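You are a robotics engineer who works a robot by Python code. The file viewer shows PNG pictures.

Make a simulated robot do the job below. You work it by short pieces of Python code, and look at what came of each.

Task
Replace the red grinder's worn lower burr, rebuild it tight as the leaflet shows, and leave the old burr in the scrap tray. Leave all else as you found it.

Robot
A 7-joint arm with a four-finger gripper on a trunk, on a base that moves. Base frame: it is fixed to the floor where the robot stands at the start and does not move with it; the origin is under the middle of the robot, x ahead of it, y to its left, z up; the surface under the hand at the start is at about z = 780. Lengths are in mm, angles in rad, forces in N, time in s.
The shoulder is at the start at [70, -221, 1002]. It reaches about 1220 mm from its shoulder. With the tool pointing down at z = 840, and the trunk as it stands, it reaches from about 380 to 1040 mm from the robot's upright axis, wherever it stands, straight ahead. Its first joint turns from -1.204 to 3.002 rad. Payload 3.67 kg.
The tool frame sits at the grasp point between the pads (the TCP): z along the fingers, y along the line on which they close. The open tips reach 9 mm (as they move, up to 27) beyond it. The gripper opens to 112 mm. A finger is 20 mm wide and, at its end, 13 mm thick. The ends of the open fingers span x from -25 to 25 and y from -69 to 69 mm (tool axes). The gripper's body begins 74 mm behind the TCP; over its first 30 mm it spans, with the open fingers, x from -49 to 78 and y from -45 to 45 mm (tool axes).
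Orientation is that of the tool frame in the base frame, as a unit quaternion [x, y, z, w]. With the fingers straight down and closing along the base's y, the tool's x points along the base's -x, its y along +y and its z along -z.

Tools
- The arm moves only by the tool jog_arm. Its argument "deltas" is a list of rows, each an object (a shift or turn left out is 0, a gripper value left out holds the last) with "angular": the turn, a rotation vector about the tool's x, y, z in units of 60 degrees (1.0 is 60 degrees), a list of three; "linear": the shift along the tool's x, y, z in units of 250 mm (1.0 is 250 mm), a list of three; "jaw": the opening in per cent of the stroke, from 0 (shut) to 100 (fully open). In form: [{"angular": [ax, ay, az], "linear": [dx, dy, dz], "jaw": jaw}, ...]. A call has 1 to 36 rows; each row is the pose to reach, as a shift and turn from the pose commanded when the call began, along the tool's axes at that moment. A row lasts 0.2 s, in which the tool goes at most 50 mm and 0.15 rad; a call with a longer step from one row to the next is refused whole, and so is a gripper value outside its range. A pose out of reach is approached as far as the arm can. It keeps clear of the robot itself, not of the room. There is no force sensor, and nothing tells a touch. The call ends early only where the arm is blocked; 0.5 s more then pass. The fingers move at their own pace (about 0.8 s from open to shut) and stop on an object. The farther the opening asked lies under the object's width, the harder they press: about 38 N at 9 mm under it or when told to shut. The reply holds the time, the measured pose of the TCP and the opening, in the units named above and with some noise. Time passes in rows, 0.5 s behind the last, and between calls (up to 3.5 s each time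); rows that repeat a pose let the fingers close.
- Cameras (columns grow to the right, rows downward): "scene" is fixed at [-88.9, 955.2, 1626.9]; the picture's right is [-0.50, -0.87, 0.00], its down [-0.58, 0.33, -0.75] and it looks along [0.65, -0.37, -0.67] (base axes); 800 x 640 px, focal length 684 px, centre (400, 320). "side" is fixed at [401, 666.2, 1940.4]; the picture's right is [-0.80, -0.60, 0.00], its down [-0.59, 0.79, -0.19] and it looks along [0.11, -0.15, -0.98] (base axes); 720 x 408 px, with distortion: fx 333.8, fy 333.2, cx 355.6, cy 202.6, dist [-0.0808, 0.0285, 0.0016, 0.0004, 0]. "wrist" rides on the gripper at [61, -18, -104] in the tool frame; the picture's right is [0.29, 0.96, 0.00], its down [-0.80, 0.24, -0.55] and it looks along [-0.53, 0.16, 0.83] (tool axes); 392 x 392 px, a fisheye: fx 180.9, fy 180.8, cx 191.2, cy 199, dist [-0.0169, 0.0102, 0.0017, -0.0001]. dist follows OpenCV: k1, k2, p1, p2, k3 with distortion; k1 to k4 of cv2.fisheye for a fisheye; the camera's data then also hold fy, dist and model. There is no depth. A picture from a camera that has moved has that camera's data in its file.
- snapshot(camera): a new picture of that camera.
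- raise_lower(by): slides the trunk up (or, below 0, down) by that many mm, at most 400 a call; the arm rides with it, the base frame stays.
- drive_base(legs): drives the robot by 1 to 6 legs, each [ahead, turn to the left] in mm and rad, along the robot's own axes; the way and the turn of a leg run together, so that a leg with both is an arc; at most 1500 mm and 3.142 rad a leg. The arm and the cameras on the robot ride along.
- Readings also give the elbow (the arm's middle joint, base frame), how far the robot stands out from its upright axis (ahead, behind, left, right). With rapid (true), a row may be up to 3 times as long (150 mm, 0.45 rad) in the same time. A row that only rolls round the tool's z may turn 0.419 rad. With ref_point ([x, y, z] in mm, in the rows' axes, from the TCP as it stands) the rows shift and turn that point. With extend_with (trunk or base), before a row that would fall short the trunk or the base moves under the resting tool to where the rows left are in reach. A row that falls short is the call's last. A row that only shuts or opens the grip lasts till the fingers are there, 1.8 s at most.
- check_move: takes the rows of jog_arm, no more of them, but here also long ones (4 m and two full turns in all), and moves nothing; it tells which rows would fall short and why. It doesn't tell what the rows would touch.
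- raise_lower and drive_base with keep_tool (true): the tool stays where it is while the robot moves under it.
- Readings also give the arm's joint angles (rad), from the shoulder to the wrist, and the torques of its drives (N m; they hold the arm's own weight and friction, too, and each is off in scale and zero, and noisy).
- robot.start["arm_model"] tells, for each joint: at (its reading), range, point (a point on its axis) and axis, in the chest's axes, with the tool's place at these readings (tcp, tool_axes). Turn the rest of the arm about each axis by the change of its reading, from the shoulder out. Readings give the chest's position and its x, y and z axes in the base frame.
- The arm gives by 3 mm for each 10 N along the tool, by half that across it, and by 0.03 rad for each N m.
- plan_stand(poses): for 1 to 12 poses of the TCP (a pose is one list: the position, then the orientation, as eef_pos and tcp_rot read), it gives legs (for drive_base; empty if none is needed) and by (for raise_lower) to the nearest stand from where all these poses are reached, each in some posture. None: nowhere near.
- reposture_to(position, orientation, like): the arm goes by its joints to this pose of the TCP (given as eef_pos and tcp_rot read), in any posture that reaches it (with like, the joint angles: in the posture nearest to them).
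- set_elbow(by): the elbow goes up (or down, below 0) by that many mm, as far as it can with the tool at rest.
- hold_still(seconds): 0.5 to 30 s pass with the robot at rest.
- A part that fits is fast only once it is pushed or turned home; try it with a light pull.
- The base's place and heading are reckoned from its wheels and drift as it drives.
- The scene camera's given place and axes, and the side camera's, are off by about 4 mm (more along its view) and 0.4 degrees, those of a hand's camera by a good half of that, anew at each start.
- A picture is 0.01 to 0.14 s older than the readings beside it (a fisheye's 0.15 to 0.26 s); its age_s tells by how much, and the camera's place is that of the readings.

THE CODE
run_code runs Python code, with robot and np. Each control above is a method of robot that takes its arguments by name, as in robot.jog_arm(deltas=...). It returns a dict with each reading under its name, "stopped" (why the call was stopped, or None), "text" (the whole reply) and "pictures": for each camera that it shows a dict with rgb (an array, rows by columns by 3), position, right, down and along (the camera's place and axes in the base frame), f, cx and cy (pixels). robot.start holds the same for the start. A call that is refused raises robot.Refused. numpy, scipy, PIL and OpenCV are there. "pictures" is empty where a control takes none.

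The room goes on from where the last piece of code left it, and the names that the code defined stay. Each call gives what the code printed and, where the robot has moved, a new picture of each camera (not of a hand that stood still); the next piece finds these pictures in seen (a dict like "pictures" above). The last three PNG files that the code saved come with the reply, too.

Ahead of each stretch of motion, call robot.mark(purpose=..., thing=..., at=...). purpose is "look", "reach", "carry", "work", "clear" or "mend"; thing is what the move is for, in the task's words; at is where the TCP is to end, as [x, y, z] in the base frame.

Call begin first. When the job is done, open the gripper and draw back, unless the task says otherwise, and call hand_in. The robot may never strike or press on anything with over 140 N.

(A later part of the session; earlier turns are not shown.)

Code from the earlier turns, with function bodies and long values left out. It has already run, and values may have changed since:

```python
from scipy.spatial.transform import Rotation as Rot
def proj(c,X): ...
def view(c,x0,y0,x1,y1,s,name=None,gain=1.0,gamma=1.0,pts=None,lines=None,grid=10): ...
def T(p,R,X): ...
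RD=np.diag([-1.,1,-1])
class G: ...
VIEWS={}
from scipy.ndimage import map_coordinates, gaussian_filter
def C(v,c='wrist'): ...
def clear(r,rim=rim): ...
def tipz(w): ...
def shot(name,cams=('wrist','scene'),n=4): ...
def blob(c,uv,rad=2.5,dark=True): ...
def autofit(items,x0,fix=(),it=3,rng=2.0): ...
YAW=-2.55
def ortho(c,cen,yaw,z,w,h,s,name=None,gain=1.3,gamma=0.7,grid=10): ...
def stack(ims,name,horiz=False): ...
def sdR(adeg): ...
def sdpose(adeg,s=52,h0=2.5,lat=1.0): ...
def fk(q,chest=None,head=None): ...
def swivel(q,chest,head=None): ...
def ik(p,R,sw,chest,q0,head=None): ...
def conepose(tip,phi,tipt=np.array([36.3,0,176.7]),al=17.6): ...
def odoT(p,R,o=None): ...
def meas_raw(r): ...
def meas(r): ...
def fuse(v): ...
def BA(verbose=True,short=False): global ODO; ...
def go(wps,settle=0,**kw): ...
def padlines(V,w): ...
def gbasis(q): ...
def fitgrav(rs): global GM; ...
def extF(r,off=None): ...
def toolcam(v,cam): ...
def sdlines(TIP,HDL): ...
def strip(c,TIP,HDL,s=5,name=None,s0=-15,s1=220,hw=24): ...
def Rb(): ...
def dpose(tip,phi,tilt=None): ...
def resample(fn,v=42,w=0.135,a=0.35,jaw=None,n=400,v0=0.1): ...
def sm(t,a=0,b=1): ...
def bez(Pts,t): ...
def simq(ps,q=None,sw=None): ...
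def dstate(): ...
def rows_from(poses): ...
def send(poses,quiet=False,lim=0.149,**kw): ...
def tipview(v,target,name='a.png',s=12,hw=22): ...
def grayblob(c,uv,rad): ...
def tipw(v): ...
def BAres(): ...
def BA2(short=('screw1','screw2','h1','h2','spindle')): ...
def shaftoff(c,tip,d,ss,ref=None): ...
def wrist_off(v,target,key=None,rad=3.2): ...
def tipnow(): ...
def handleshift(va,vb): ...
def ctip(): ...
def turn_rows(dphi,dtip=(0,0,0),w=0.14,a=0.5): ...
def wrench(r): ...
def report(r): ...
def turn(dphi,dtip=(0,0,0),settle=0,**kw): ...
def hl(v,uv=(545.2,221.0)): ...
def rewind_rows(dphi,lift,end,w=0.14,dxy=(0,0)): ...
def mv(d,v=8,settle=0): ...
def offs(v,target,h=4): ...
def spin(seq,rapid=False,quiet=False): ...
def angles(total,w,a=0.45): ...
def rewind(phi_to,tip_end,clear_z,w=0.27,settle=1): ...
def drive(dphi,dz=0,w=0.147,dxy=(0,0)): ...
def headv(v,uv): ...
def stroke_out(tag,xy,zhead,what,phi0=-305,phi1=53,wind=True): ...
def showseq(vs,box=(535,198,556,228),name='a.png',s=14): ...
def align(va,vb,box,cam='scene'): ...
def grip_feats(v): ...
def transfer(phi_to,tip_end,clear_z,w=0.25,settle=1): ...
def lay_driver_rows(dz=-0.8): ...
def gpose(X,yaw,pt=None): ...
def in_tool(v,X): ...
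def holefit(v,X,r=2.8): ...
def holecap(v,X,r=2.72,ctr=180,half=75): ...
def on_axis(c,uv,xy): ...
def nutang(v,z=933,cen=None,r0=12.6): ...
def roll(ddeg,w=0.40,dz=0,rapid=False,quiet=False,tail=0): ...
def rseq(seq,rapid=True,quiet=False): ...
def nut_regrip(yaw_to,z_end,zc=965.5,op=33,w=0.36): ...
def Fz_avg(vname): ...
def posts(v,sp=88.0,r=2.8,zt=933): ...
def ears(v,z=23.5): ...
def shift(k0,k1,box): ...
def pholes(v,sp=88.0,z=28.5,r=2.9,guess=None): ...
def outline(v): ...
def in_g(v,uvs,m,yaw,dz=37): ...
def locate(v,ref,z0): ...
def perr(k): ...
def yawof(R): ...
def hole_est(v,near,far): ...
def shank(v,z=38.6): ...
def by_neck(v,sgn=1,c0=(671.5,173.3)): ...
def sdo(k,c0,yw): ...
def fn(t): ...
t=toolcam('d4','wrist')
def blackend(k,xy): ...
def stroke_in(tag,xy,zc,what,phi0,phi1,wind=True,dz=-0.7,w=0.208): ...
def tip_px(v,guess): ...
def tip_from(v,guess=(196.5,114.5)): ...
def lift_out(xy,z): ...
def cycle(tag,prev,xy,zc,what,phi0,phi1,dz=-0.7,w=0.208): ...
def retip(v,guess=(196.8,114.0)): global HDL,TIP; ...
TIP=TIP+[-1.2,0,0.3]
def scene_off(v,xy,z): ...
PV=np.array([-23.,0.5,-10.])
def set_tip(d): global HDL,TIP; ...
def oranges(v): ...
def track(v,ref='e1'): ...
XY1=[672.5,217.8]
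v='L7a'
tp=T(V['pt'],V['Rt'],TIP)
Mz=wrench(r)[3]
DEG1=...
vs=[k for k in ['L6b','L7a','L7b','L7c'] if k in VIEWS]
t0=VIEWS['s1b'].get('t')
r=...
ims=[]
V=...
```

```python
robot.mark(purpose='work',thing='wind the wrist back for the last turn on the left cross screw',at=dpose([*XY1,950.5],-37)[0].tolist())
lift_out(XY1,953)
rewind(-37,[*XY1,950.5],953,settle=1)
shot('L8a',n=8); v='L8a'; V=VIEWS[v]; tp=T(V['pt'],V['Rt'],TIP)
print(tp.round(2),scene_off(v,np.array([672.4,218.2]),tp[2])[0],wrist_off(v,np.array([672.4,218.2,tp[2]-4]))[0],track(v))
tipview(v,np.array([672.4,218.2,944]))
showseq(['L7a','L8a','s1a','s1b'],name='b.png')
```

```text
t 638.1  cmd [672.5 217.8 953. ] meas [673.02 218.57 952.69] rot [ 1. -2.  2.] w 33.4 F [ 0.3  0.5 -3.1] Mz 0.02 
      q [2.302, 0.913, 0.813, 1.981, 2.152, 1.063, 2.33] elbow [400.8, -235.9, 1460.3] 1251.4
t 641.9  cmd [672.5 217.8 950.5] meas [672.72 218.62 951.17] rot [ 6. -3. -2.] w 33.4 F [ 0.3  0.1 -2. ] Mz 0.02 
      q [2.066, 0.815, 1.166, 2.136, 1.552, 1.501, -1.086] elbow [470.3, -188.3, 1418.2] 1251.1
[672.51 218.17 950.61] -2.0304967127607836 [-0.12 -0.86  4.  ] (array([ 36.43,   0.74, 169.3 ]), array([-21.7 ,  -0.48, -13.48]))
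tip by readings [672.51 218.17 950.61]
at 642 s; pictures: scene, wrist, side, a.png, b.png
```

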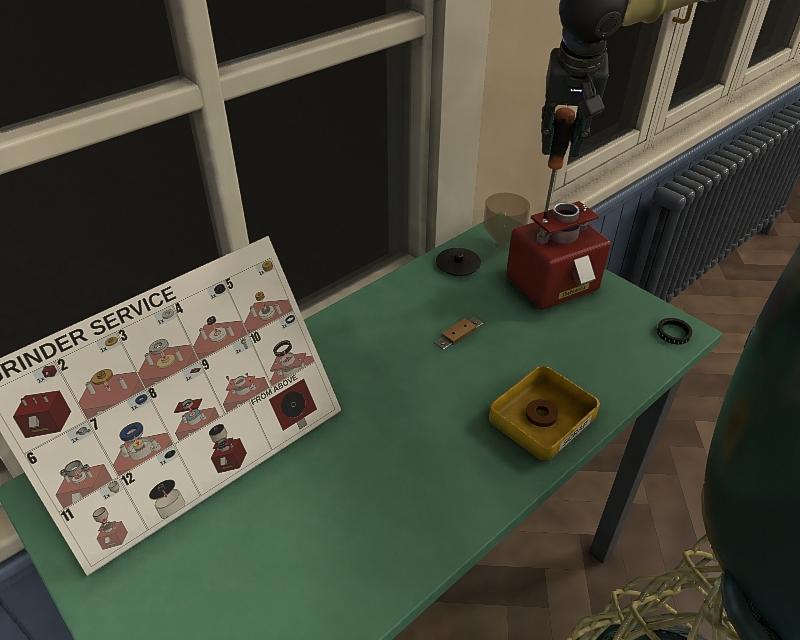

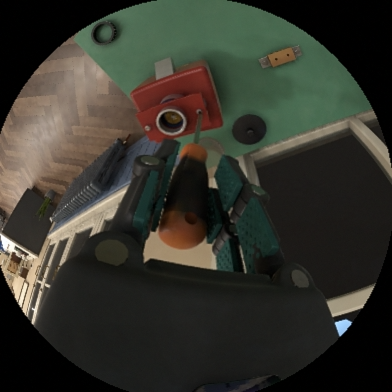

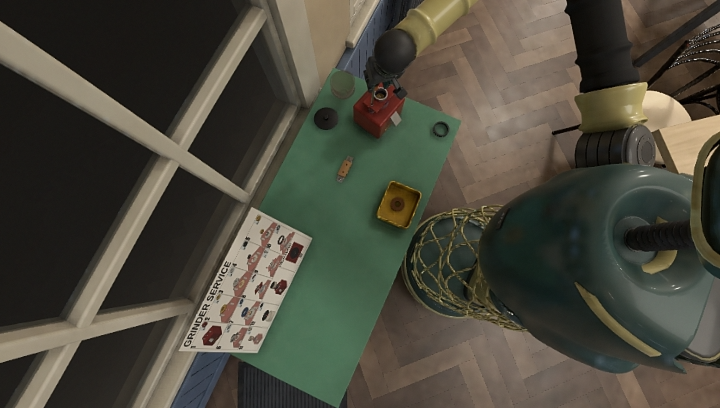

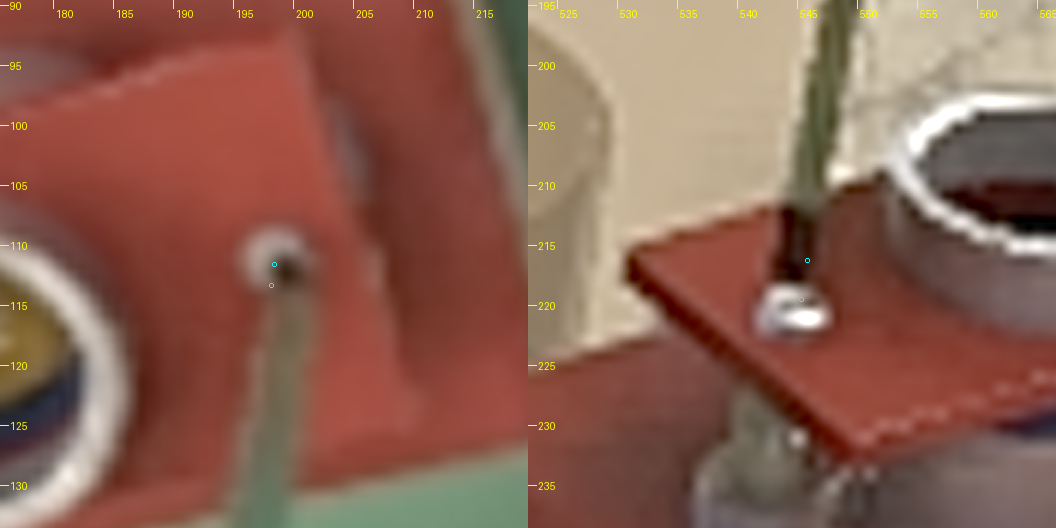

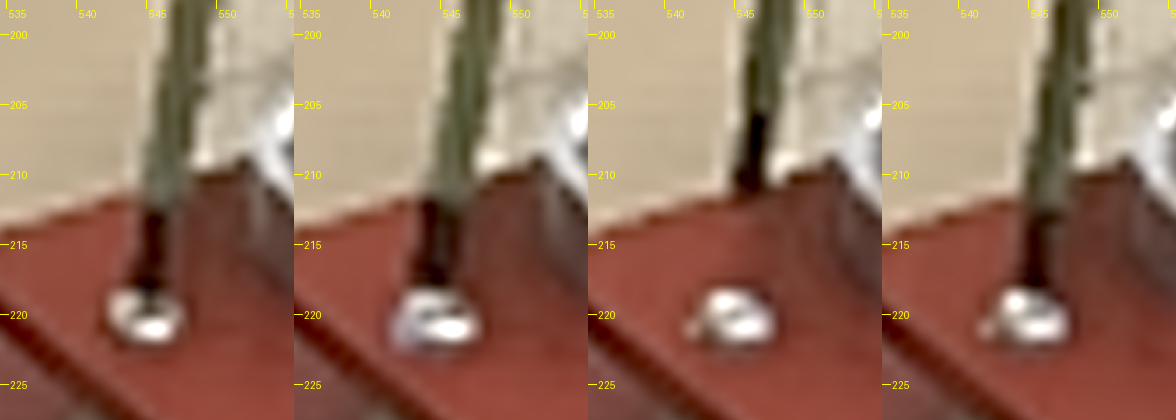

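```python
c=C('L8a'); print('right',np.round(c['right'],2))
def mread(n=8,cam='wrist',quiet=False):
    Ws=[];Ts=[];Es=[]
    for i in range(n):
        r=robot.snapshot(camera=cam); p,R=meas(r); Ws.append(wrench(r)); Ts.append(p+R@G.cp); Es.append(Rot.from_matrix(R@G.R.T).as_rotvec())
    W_,T_,E_=np.mean(Ws,0),np.mean(Ts,0),np.mean(Es,0)*1000
    if not quiet: print('phi',round(G.phi),'t',r['time_s'],'cmd',(G.p+G.R@G.cp).round(1),'tip',T_.round(1),'F',W_[:3].round(1),'Mz',W_[3].round(3),'rot',E_.round(1))
    return W_,T_,E_
mread()
rt=np.array(c['right'])[:2]; rt/=np.linalg.norm(rt)
XYa=np.array(XY1)-0.8*rt; print(XYa)
robot.mark(purpose='work',thing='seat the driver in the left cross screw',at=dpose([*XYa,941],G.phi)[0].tolist())
t=ctip(); d0=np.r_[XYa-t[:2],941-t[2]]
spin([(0,d0*[1,1,f]) for f in (0.3,0.6,0.85,1)],quiet=True)
mread(); shot('L8b',n=6); showseq(['L6b','L7b','L8a','L8b'])
```

```text
right [ 0.36  0.93 -0.08]
Traceback (most recent call last):
  File "code195", line 9, in <module>
    mread()
    ~~~~~^^
  File "code195", line 5, in mread
    r=robot.snapshot(camera=cam); p,R=meas(r); Ws.append(wrench(r)); Ts.append(p+R@G.cp); Es.append(Rot.from_matrix(R@G.R.T).as_rotvec())
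                                      ~~~~^^^
  File "code36", line 9, in meas
    p,R=meas_raw(r)
        ~~~~~~~~^^^
  File "code36", line 7, in meas_raw
    def meas_raw(r): return np.array(r['eef_pos']),Rot.from_quat(r['tcp_rot']).as_matrix()
                                     ~^^^^^^^^^^^
KeyError: 'eef_pos'
at 642 s; pictures: none, as the robot has not moved
```

```python
def st(tag,n=8):
    shot(tag,n=n); V=VIEWS[tag]; tp=T(V['pt'],V['Rt'],TIP); W_=wrench(G.last); e=Rot.from_matrix(V['Rt']@G.R.T).as_rotvec()*1000
    print(tag,'phi',round(G.phi),'cmd',ctip().round(1),'tip',tp.round(1),'F',W_[:3].round(1),'Mz',W_[3].round(2),'tau7',G.last['joint torques'][6],'rot',e.round(1),'w',G.last['gripper_width'])
    return tp,W_,e
rt=np.array(c['right'])[:2]; rt/=np.linalg.norm(rt)
XYa=np.array(XY1)-0.8*rt; print(XYa)
robot.mark(purpose='work',thing='seat the driver in the left cross screw',at=dpose([*XYa,941],G.phi)[0].tolist())
t=ctip(); d0=np.r_[XYa-t[:2],941-t[2]]
spin([(0,d0*[1,1,f]) for f in (0.3,0.6,0.85,1)],quiet=True)
st('L8b'); showseq(['L6b','L7b','L8a','L8b'])
tipview('L8b',np.array([672.4,218.2,944]),'b.png')
```

```text
[672.21 217.05]
L8b phi -37 cmd [672.2 217.1 941. ] tip [672.8 217.1 946.1] F [-1.  -0.3 12.1] Mz 0.02 tau7 0.11 rot [  1.4 -10.8  -3.3] w 33.4
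tip by readings [672.77 217.11 946.12]
at 643 s; pictures: scene, wrist, side, a.png, b.png
```

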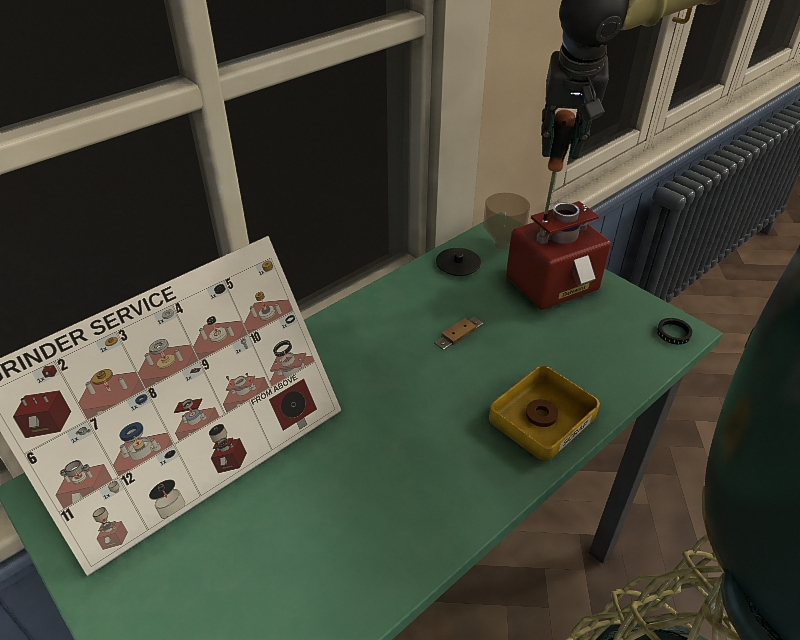

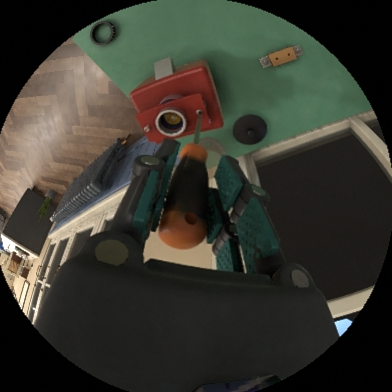

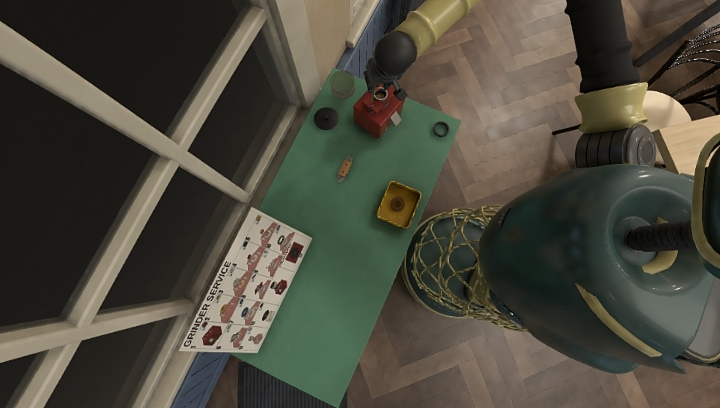

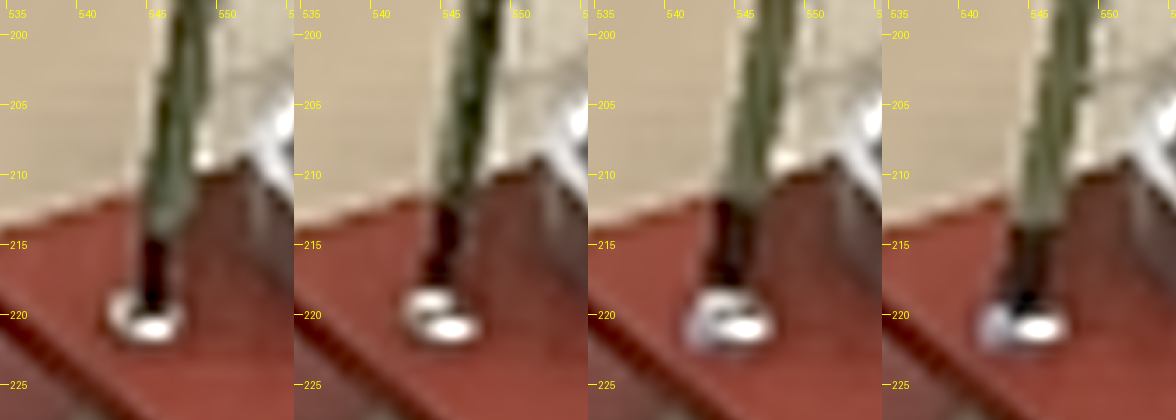

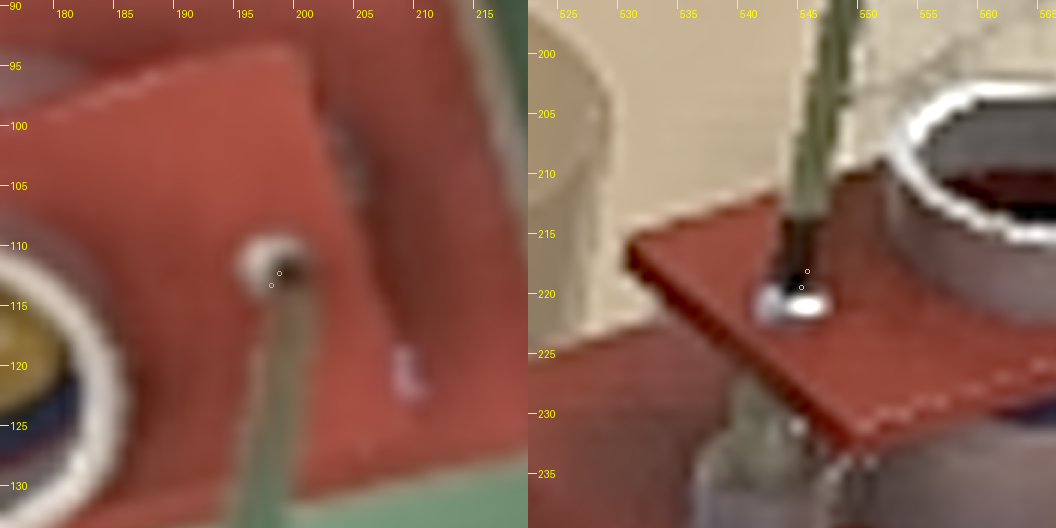

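```python
def shaftline(v):
    t=toolcam(v,'wrist'); img=np.asarray(t['rgb'],float); d=(TIP-PV)/np.linalg.norm(TIP-PV)
    vv=TIP-d*30-t['position']; n=np.cross(d,vv); n/=np.linalg.norm(n); b=np.arange(-8,8.01,0.2); out=[]
    ss=np.arange(22,75,4.)
    for s in ss:
        pr=0
        for o in np.arange(-2,2.1,1):
            uv=proj(t,TIP-(s+o)*d+b[:,None]*n); pr=pr+np.stack([map_coordinates(img[...,k],[uv[:,1],uv[:,0]],order=3) for k in range(3)],1)/5
        g=np.linalg.norm(np.gradient(pr,axis=0),axis=1)
        # two edges 2*r apart
        best=None
        for r_ in (2.4,2.6,2.8,3.0,3.2):
            cs=np.arange(-4,4,0.05); sc=np.sqrt(np.interp(cs-r_,b,g)*np.interp(cs+r_,b,g)); k=sc.argmax()
            if best is None or sc[k]>best[0]: best=(sc[k],cs[k],r_)
        out.append(best)
    out=np.array(out); o=out[:,1]/(1-ss/190); w=out[:,0]
    return np.median(o),o.round(1),n
def screw_tool(v,sgn=1,c0=(671.5,173.3),h=3.2):
    c=C(v); nk=autofit([(c,0,360)],[*c0,953,23.4],fix=(2,),rng=1.5)[0]; nk,e,_=autofit([(c,0,360)],[*nk[:3],23.2],fix=(3,),rng=1.2); a=np.radians(YAW)
    X=nk[:3]+[-44*np.sin(a)*sgn,44*np.cos(a)*sgn,-13.5+h]
    return in_tool(v,X),e,X
for v in ['e9','e11','e12','L6a','L6b','L7a','L7b','L7c','L8a','L8b']:
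    o,oo,n=shaftline(v); X,e,Xw=screw_tool(v); d=(TIP-PV)/np.linalg.norm(TIP-PV); m=np.cross(n,d); D=X-TIP
    print(v,'shaft',round(o,2),'screw across',round(D@n,2),'inplane',round(D@m,2),'depth',round(D@d,2),'-> tip-screw across',round(o-D@n,2),'e',e,oo)
print(n,m)
```

```text
e9 shaft -1.49 screw across -3.75 inplane 0.08 depth 4.42 -> tip-screw across 2.26 e 0.12 [-1.6 -1.9 -1.7 -1.2 -1.5 -1.5 -1.6 -1.1 -1.1 -1.2 -1.5 -1.5 -1.3 -1. ]
e11 shaft -1.84 screw across 1.29 inplane 1.66 depth 11.95 -> tip-screw across -3.14 e 0.22 [-2.5 -2.5 -2.6 -4.  -4.  -3.9  1.7  5.4 -2.  -1.7 -1.5 -1.2 -1.3 -1. ]
e12 shaft -1.58 screw across -2.54 inplane -1.03 depth 3.03 -> tip-screw across 0.96 e 0.11 [-1.8 -2.1 -1.9 -1.5 -1.5 -1.5 -1.8 -1.6 -1.1 -1.4 -1.8 -2.1  5.7  5.2]
L6a shaft -2.11 screw across 1.04 inplane 0.82 depth 11.11 -> tip-screw across -3.14 e 0.17 [-2.3 -2.8 -2.9 -4.  -4.  -4.1  1.6  0.8 -2.  -2.9 -1.5 -1.2 -1.3 -1.3]
L6b shaft -1.8 screw across -2.56 inplane -0.83 depth 2.25 -> tip-screw across 0.76 e 0.11 [-1.8 -2.1 -2.1 -1.9 -1.5 -1.8 -1.8 -1.9 -1.7 -1.4 -1.8 -2.1  5.7  5.9]
L7a shaft -2.43 screw across 1.82 inplane 1.48 depth 10.54 -> tip-screw across -4.25 e 0.22 [-2.7 -3.  -2.9 -2.7 -4.  -3.9 -4.2 -2.2 -2.  -2.  -0.7 -1.5 -1.3 -1.6]
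L7b shaft -2.26 screw across -3.71 inplane 11.14 depth 25.66 -> tip-screw across 1.45 e 0.43 [-2.3 -2.3 -2.4 -2.4 -2.3 -2.1 -2.1 -2.4 -2.5 -2.3 -2.1 -2.1 -1.9 -2. ]
L7c shaft -2.31 screw across -0.91 inplane -1.31 depth 5.05 -> tip-screw across -1.4 e 0.12 [-2.5 -2.3 -2.4 -2.7 -2.5 -2.1 -2.1 -2.4 -2.5 -2.3 -2.1  4.9  5.7  6.2]
L8a shaft -2.35 screw across -0.01 inplane 1.26 depth 8.51 -> tip-screw across -2.34 e 0.14 [-2.  -2.3 -2.4 -2.7 -2.3 -2.3 -2.4 -2.4 -2.2 -1.9 -2.4 -2.1 -2.5 -2.6]
L8b shaft -2.35 screw across 0.0 inplane 0.87 depth 4.61 -> tip-screw across -2.35 e 0.14 [-2.  -2.3 -2.6 -2.7 -2.3 -1.8 -2.4 -2.4 -1.7 -3.2 -2.7 -2.1 -2.5 -2.3]
[-0.17 -0.98  0.05] [-0.94  0.18  0.3 ]
at 643 s; pictures: none, as the robot has not moved
```

```python
set_tip([1.0,2.3,0]); print(ctip())
XYa=np.array([672.9,217.4])
robot.mark(purpose='mend',thing='centre the driver on the left cross screw',at=dpose([*XYa,947.5],G.phi)[0].tolist())
t=ctip(); d0=np.r_[XYa-t[:2],947.5-t[2]]
spin([(0,d0*[0,0,0.8]),(0,d0*[0.6,0.6,1.1]),(0,d0),(0,d0)],quiet=True)
def chk(v,sgn=1,xy=(672.4,218.2)):
    tp,_,_=st(v)
    o,oo,n=shaftline(v); X,e,Xw=screw_tool(v,sgn); d=(TIP-PV)/np.linalg.norm(TIP-PV); m=np.cross(n,d); D=X-TIP
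    print('   shaft',round(o,2),'screw across',round(D@n,2),'inplane',round(D@m,2),'depth',round(D@d,2),'e',e,'scene',round(scene_off(v,np.array(xy),tp[2])[0],2),'n_w',(G.R@n).round(2),'m_w',(G.R@m).round(2),'track',track(v)[0].round(1))
chk('L8c')
tipview('L8c',np.array([672.4,218.2,944]),'b.png',s=16,hw=16)
```

```text
TIP [ 35.94   1.79 169.17]
[672.83 219.46 941.02]
L8c phi -37 cmd [672.9 217.4 947.5] tip [672.8 218.  947.5] F [ 0.5  0.1 -1.6] Mz -0.05 tau7 0.03 rot [ 4.2 -2.1  5.2] w 33.4
   shaft -0.0 screw across 1.32 inplane 1.39 depth 5.67 e 0.17 scene 0.55 n_w [-0.45 -0.89 -0.01] m_w [ 0.89 -0.45 -0.  ] track [ 36.8   0.8 169.2]
tip by readings [672.79 217.99 947.54]
at 644 s; pictures: scene, wrist, side, b.png
```

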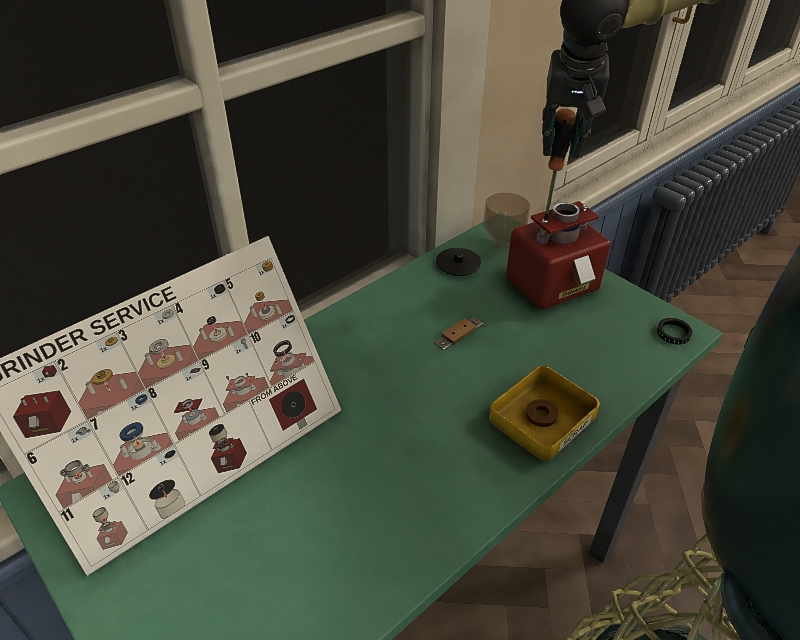

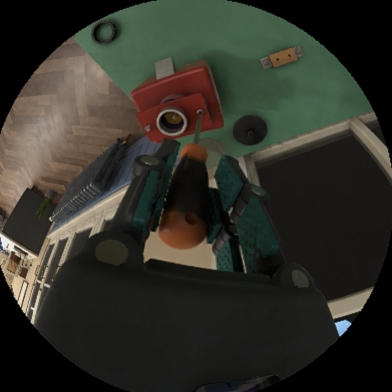

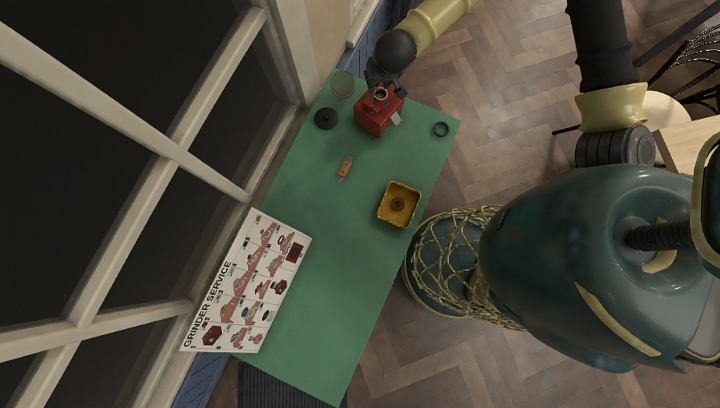

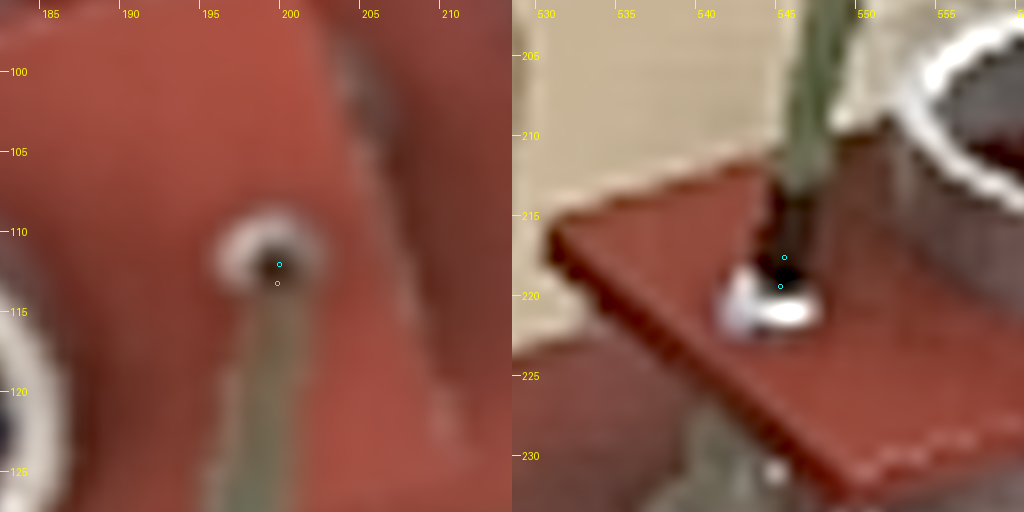

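```python
XYa=XYa+0.6*np.array([0.89,-0.45])
robot.mark(purpose='work',thing='tighten the left cross screw',at=dpose([*XYa,940.3],-127)[0].tolist())
t=ctip(); d0=np.r_[XYa-t[:2],941-t[2]]
spin([(0,d0*[1,1,0.4]),(0,d0*[1,1,0.8]),(np.radians(-5),d0),(np.radians(-13),d0),(np.radians(-20),d0)],quiet=True)
chk('L8d')
tipview('L8d',np.array([672.4,218.2,944]),'b.png',s=16,hw=16)
```

```text
L8d phi -57 cmd [673.4 217.1 941. ] tip [673.5 215.6 943.9] F [-0.5 -0.9  7.7] Mz 0.04 tau7 0.11 rot [-4.6 -5.8  1.4] w 33.4
   shaft 0.88 screw across 0.18 inplane -0.44 depth 3.87 e 0.19 scene 0.3 n_w [-0.73 -0.68 -0.01] m_w [ 0.68 -0.73 -0.  ] track [ 40.3  -4.7 168.1]
tip by readings [673.5  215.62 943.91]
at 645 s; pictures: scene, wrist, side, b.png
```

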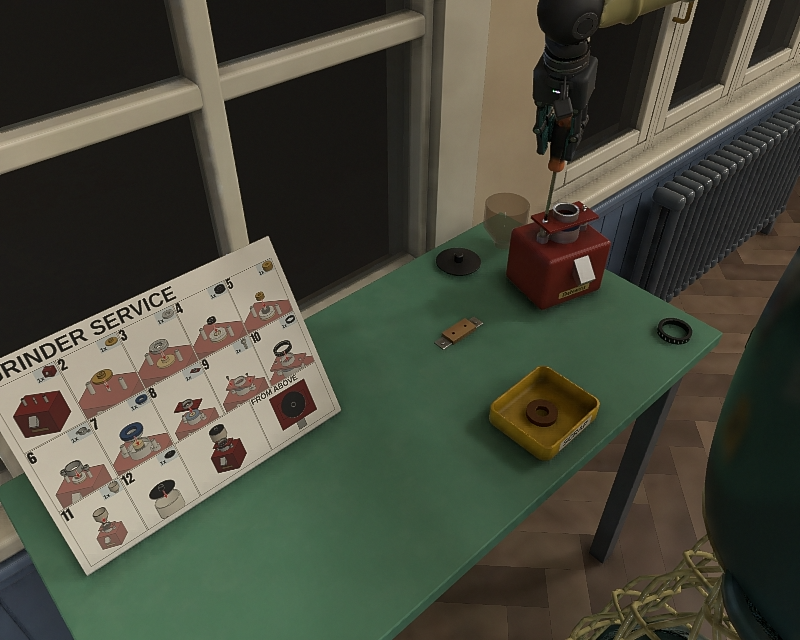

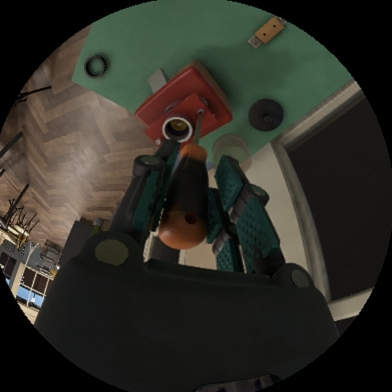

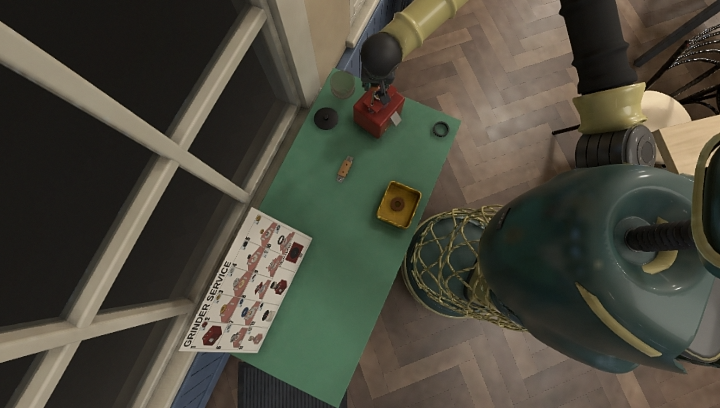

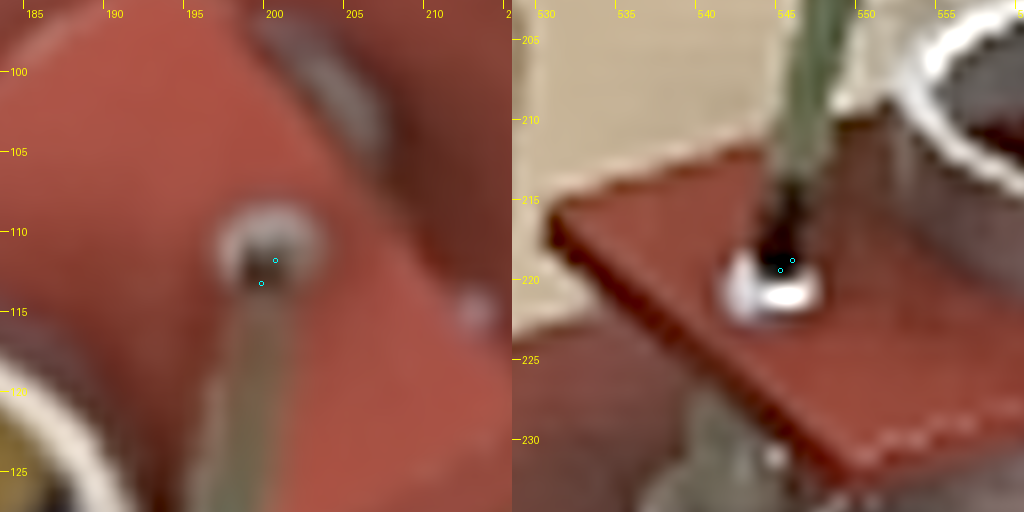

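```python
r=drive(-40,-0.6,dxy=(-0.4,0.6))
chk('L8e')
tipview('L8e',np.array([672.4,218.2,944]),'b.png',s=16,hw=16)
```

```text
t 647.1  cmd [673.03 217.73 940.4 ] meas [670.99 216.23 944.14] rot [-13.   0.   5.] w 33.4 F [-0.6 -1.   7.1] Mz 0.1 
      q [2.044, 0.682, 1.122, 1.929, 1.806, 1.644, -0.18] elbow [504.8, -129.3, 1432.8] 1251.5
L8e phi -97 cmd [673.  217.7 940.4] tip [671.  216.2 943.9] F [-0.6 -1.   7.1] Mz 0.1 tau7 0.18 rot [-12.2   0.2   4.9] w 33.4
   shaft -0.0 screw across -2.64 inplane 11.94 depth 22.13 e 0.42 scene -0.65 n_w [-1.   -0.05 -0.01] m_w [ 0.05 -1.   -0.  ] track [ 38.6   2.8 168.7]
tip by readings [670.99 216.2  943.86]
at 647 s; pictures: scene, wrist, side, b.png
```

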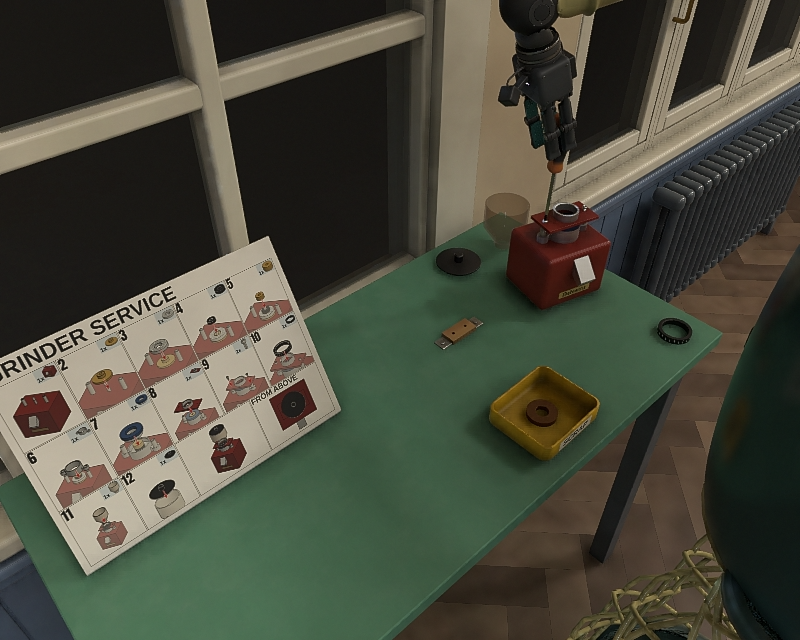

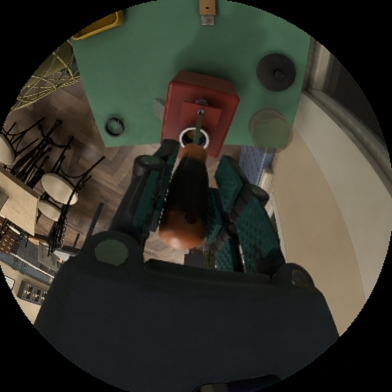

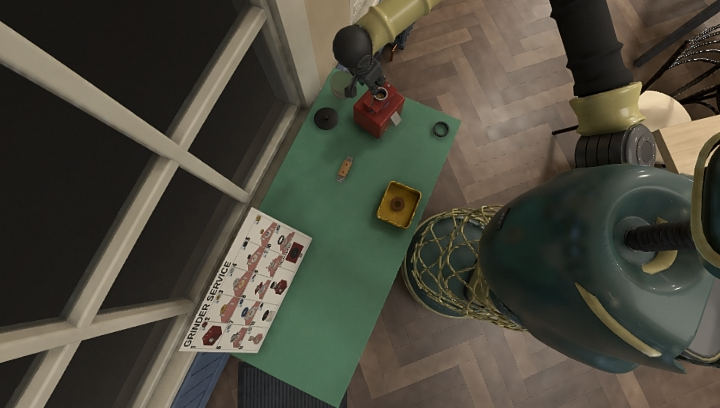

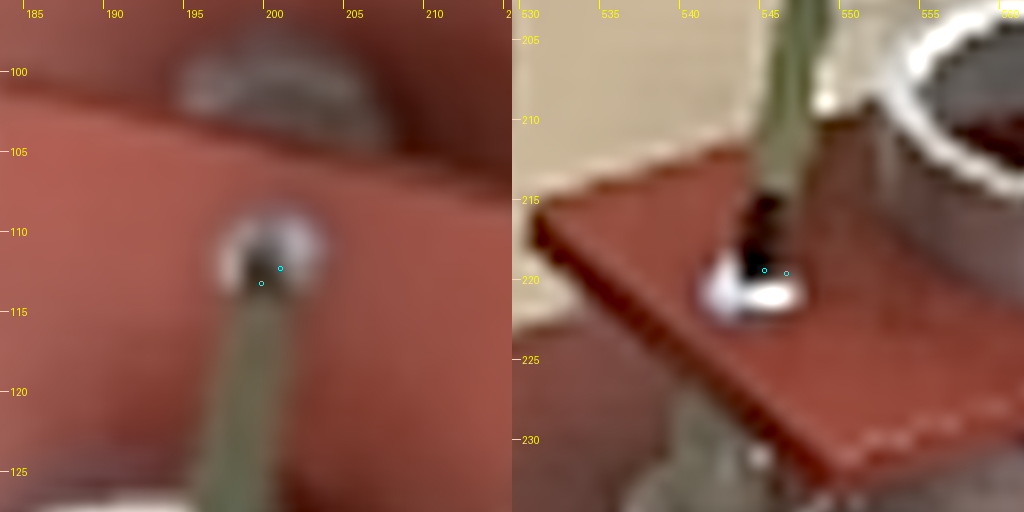

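```python
set_tip([1.2,0,0]); print(ctip())
def tighten(xy,step=-40,lim=-262,zc=None,thr=0.28,tag='T'):
    i=0
    while G.phi+step>=lim-0.1:
        t=ctip(); dz=(zc-t[2]) if zc else 0
        A=angles(np.radians(step),0.147)
        r=spin([(th,np.array([xy[0]-t[0],xy[1]-t[1],dz])*th/A[-1]) for th in A],quiet=True)
        tp,W_,e=st(f'{tag}{i}',n=4); zcon=ctip()[2]+0.33*(W_[2]+2); print('     contact z',round(zcon,1)); i+=1
        if W_[3]>thr or e[2]>14 or zcon>945.0: return True
    return False
robot.mark(purpose='work',thing='tighten the left cross screw',at=dpose([672.6,218,939.5],-257)[0].tolist())
print(tighten([672.6,218.0],-40,zc=939.3,tag='L8f'))
```

```text
TIP [ 37.02   1.78 168.81]
[673.17 218.86 940.41]
L8f0 phi -137 cmd [672.6 218.  939.3] tip [671.3 218.4 943.6] F [-0.2 -0.2  8.7] Mz -0.08 tau7 0.02 rot [1.  3.4 2.3] w 33.4
     contact z 942.8
L8f1 phi -177 cmd [672.6 218.  939.3] tip [671.7 220.2 943.5] F [-0.2 -0.3  9.1] Mz 0.09 tau7 0.16 rot [0.3 3.1 2.2] w 33.4
     contact z 943.0
L8f2 phi -217 cmd [672.6 218.  939.3] tip [672.3 219.  943.2] F [-0.  -0.8  9.2] Mz 0.06 tau7 0.13 rot [ 3.5 -1.1  4.2] w 33.4
     contact z 943.0
L8f3 phi -257 cmd [672.6 218.  939.3] tip [673.2 220.  942.9] F [0.5 0.4 8.2] Mz 0.04 tau7 0.11 rot [ 6.2 -5.3  6.7] w 33.4
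     contact z 942.7
False
at 654 s; pictures: scene, wrist, side
```

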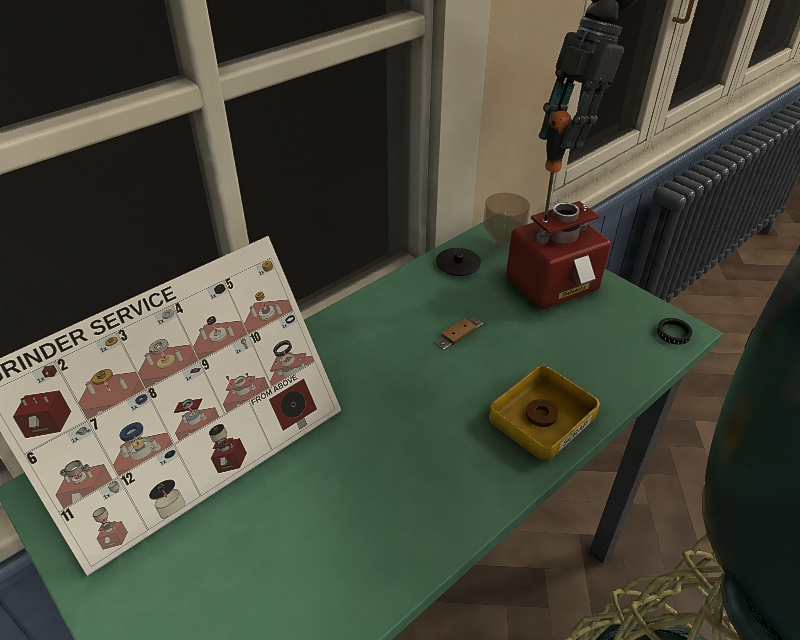

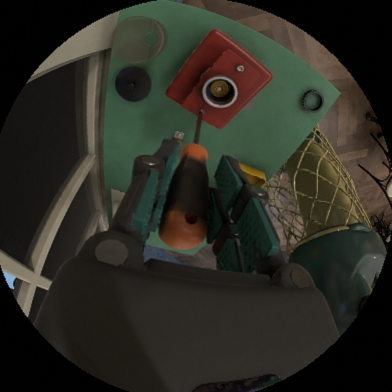

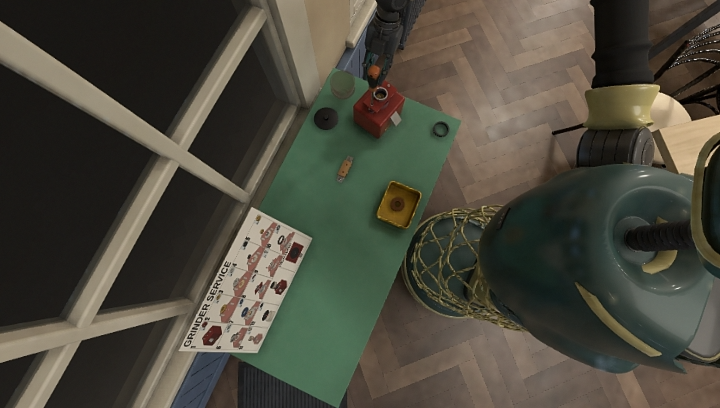

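```python
DEG1=1555+210
XY1=[672.7,217.9]
robot.mark(purpose='work',thing='wind the wrist back for the next stroke on the left cross screw',at=dpose([*XY1,948.5],13)[0].tolist())
lift_out(XY1,952)
rewind(13,[*XY1,948.5],952,settle=1)
chk('L9a')
tipview('L9a',np.array([672.4,218.2,944]),'b.png',s=16,hw=16)
showseq(['L8e','L8f0','L8f1','L8f2','L8f3','L9a'])
```

```text
t 655.2  cmd [672.7 217.9 952. ] meas [672.84 218.51 951.88] rot [ 6. -2. -1.] w 33.4 F [-0.   0.5 -2. ] Mz -0.07 
      q [2.265, 0.93, 0.857, 1.972, 2.15, 1.087, 2.244] elbow [405.1, -240.4, 1445.0] 1249.3
t 659.8  cmd [672.7 217.9 948.5] meas [671.72 217.01 947.26] rot [2. 2. 3.] w 33.4 F [ 0.4  0.2 -2.7] Mz 0.11 
      q [2.035, 0.984, 1.211, 2.208, 1.499, 1.307, -2.011] elbow [423.4, -254.0, 1377.3] 1249.3
L9a phi 13 cmd [672.7 217.9 948.5] tip [672.6 217.8 947.7] F [ 0.4  0.2 -2.7] Mz 0.11 tau7 0.2 rot [2.8 0.5 2.3] w 33.4
   shaft -0.14 screw across 1.43 inplane 0.93 depth 7.92 e 0.26 scene 0.74 n_w [ 0.39 -0.92  0.  ] m_w [0.92 0.39 0.  ] track [ 39.4   0.2 168.4]
tip by readings [672.6  217.84 947.71]
at 660 s; pictures: scene, wrist, side, b.png, a.png
```

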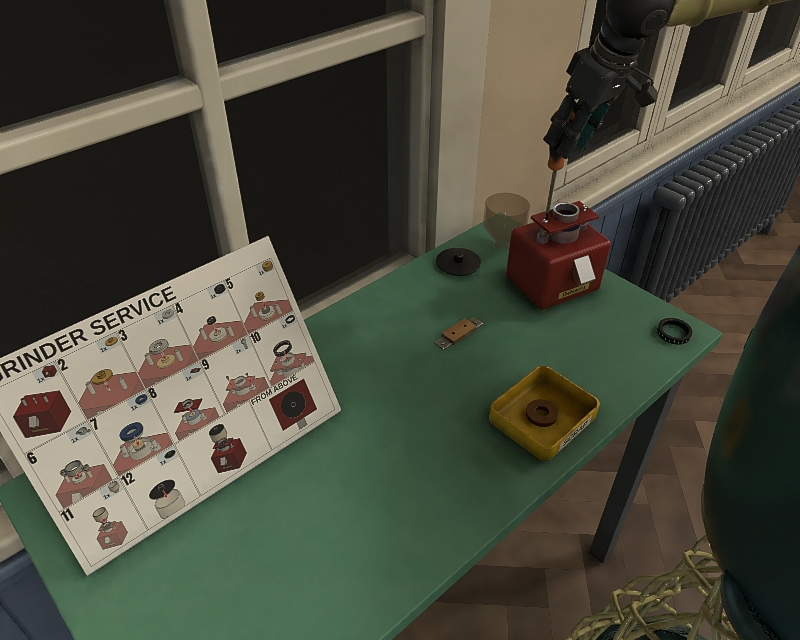

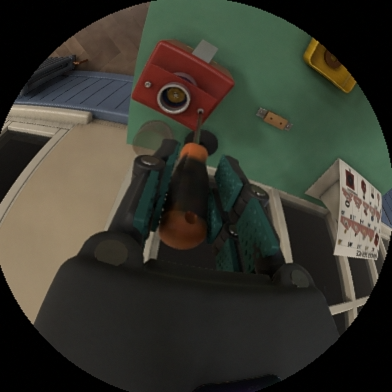

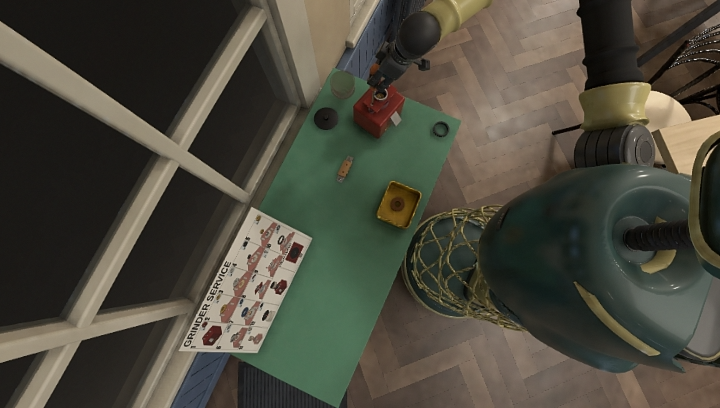

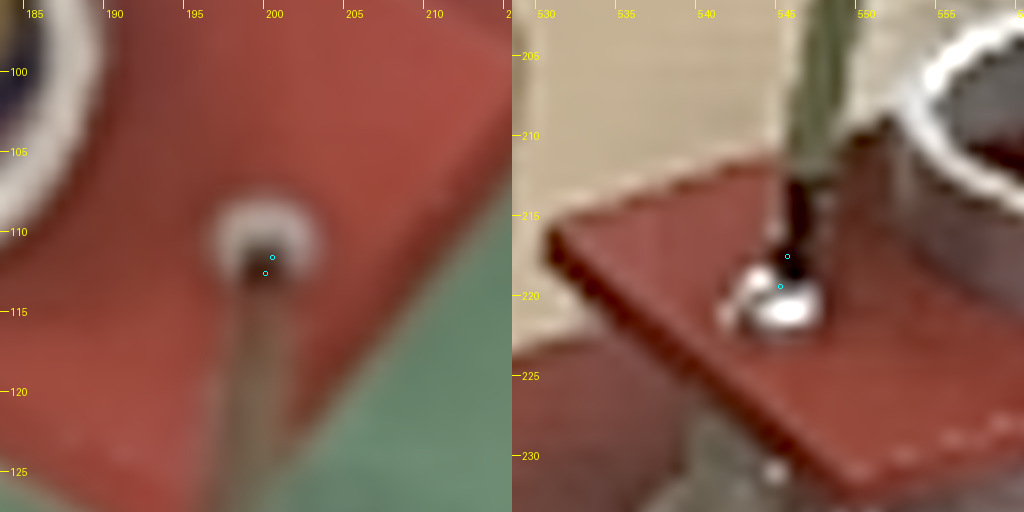

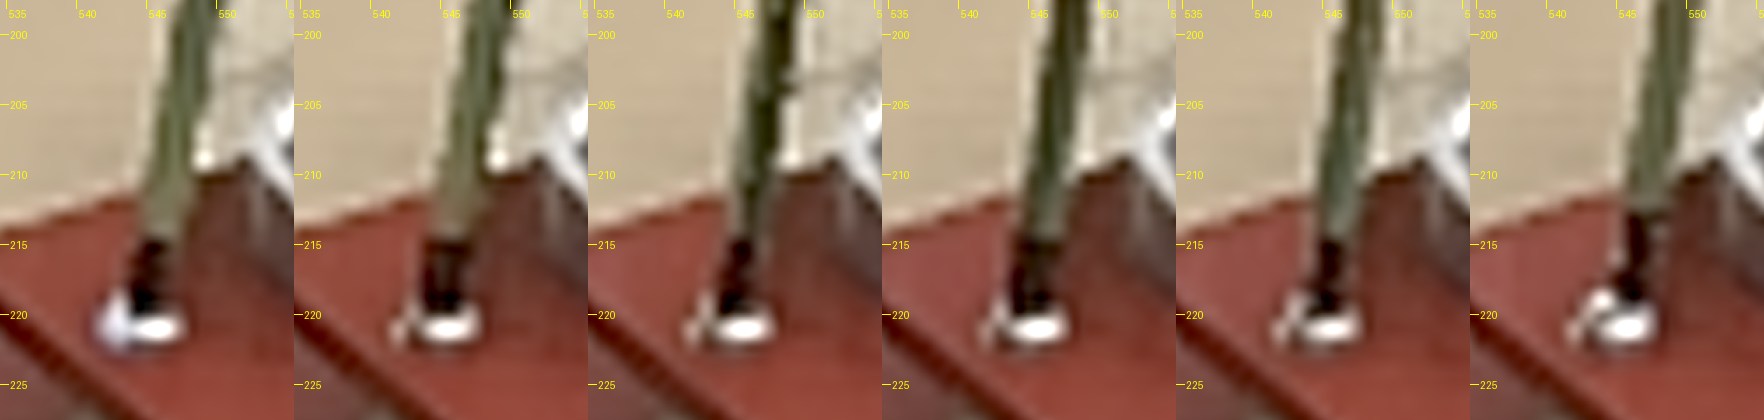

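```python
set_tip([2.2,0,0]); print(ctip())
robot.mark(purpose='work',thing='tighten the left cross screw',at=dpose([*XY1,939.3],-60)[0].tolist())
ps=[(*dpose([*XY1,z],ph),G.jaw) for z,ph in [(947.5,13),(945,13),(942,12),(939.6,7),(939.3,-1),(939.3,-9),(939.3,-17)]]
r=send(ps); G.phi=-17.0
chk('L9b')
tipview('L9b',np.array([672.4,218.2,944]),'b.png',s=16,hw=16)
```

```text
TIP [ 38.99   1.78 168.14]
[670.68 217.43 948.51]
t 661.7  cmd [672.7 217.9 939.3] meas [672.92 218.26 944.85] rot [ -7. -12.  11.] w 33.4 F [-0.3 -0.9 11.1] Mz 0.17 
      q [2.04, 0.873, 1.189, 2.192, 1.461, 1.445, -1.421] elbow [455.9, -209.6, 1400.8] 1249.8
L9b phi -17 cmd [672.7 217.9 939.3] tip [673.6 217.9 944.1] F [-0.3 -0.9 11.1] Mz 0.17 tau7 0.28 rot [ -7.6 -12.1   9.6] w 33.4
   shaft 0.39 screw across 1.03 inplane -0.82 depth 2.29 e 0.12 scene -1.12 n_w [-0.12 -0.99 -0.  ] m_w [ 0.99 -0.12 -0.  ] track [ 38.4  -0.8 168.7]
tip by readings [673.64 217.91 944.14]
at 662 s; pictures: scene, wrist, side, b.png
```

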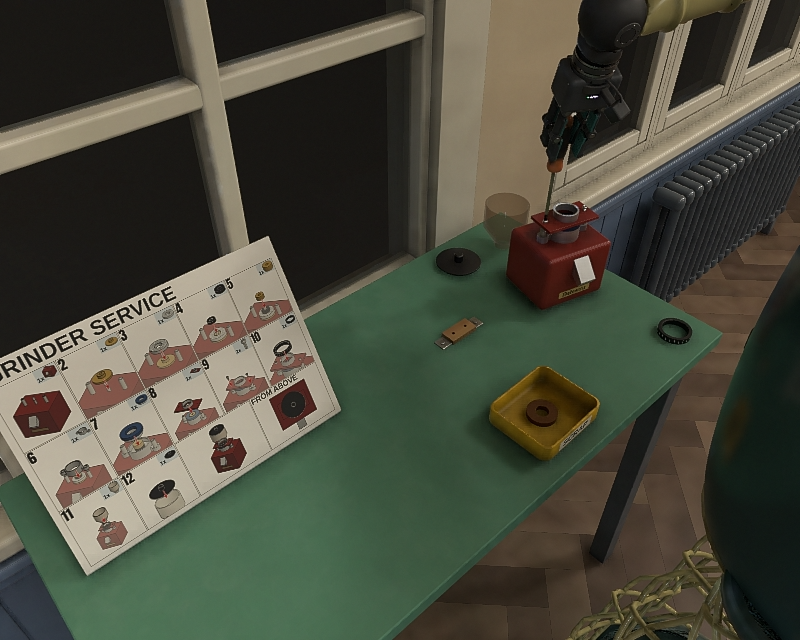

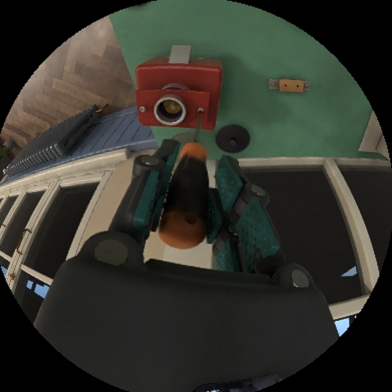

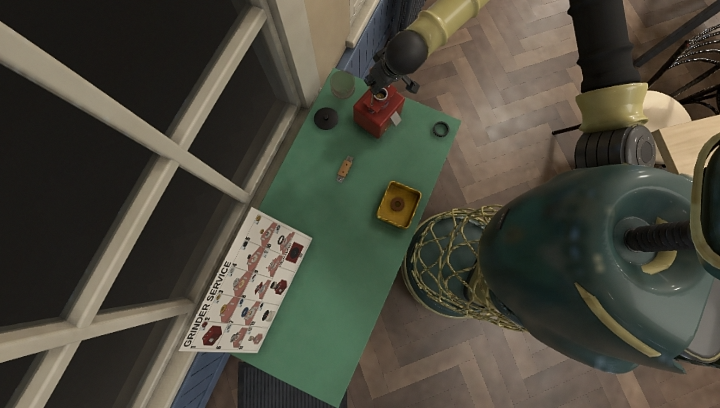

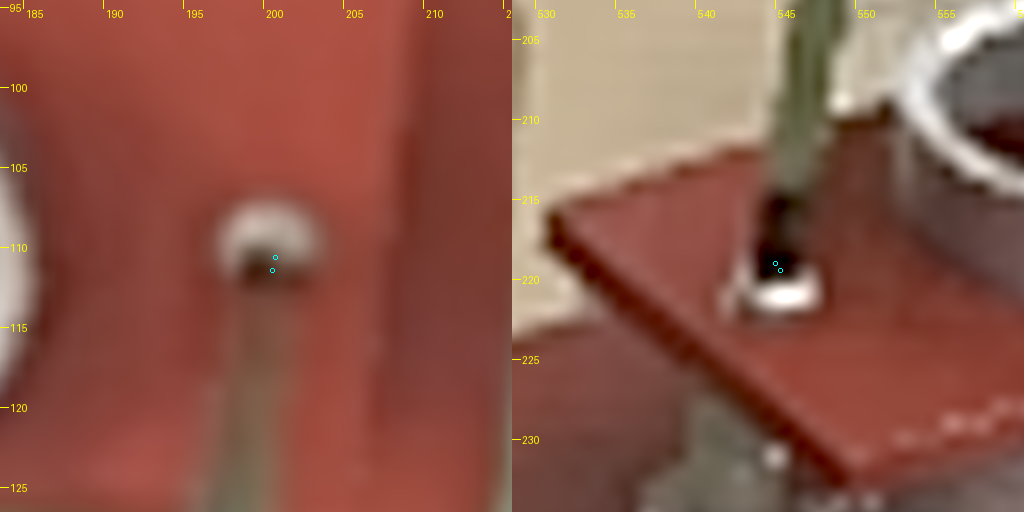

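```python
r=spin([(np.radians(-2),[0,0,-1.8]),(np.radians(-7),[0,0,-3.0]),(np.radians(-12),[0,0,-3.0])],quiet=True)
tp,W_,e=st('L9c',n=4); print('contact',round(ctip()[2]+0.33*(W_[2]+2),1))
if W_[3]<0.4:
    print(tighten(XY1,-15,lim=G.phi-45,zc=936.3,thr=0.4,tag='L9d'))
vs=[k for k in VIEWS if k.startswith('L9')]
showseq(vs)
```

```text
L9c phi -29 cmd [672.7 217.9 936.3] tip [674.1 218.1 944.1] F [-0.4 -0.8 17.8] Mz 0.04 tau7 0.16 rot [ -0.5 -14.9   1.2] w 33.4
contact 942.8
L9d0 phi -44 cmd [672.7 217.9 936.3] tip [673.8 217.9 944. ] F [-0.1 -0.6 17.4] Mz -0.06 tau7 0.04 rot [ -3.  -17.9   2.1] w 33.4
     contact z 942.7
L9d1 phi -59 cmd [672.7 217.9 936.3] tip [672.5 217.4 944.2] F [-0.8 -1.5 16.6] Mz 0.04 tau7 0.16 rot [ -7.8 -15.2   6.1] w 33.4
     contact z 942.4
L9d2 phi -74 cmd [672.7 217.9 936.3] tip [672.7 217.9 944.9] F [-1.4 -1.5 19.9] Mz -0.22 tau7 -0.03 rot [ -9.8 -11.1   7.5] w 33.4
     contact z 943.5
False
at 666 s; pictures: scene, wrist, side, a.png
```

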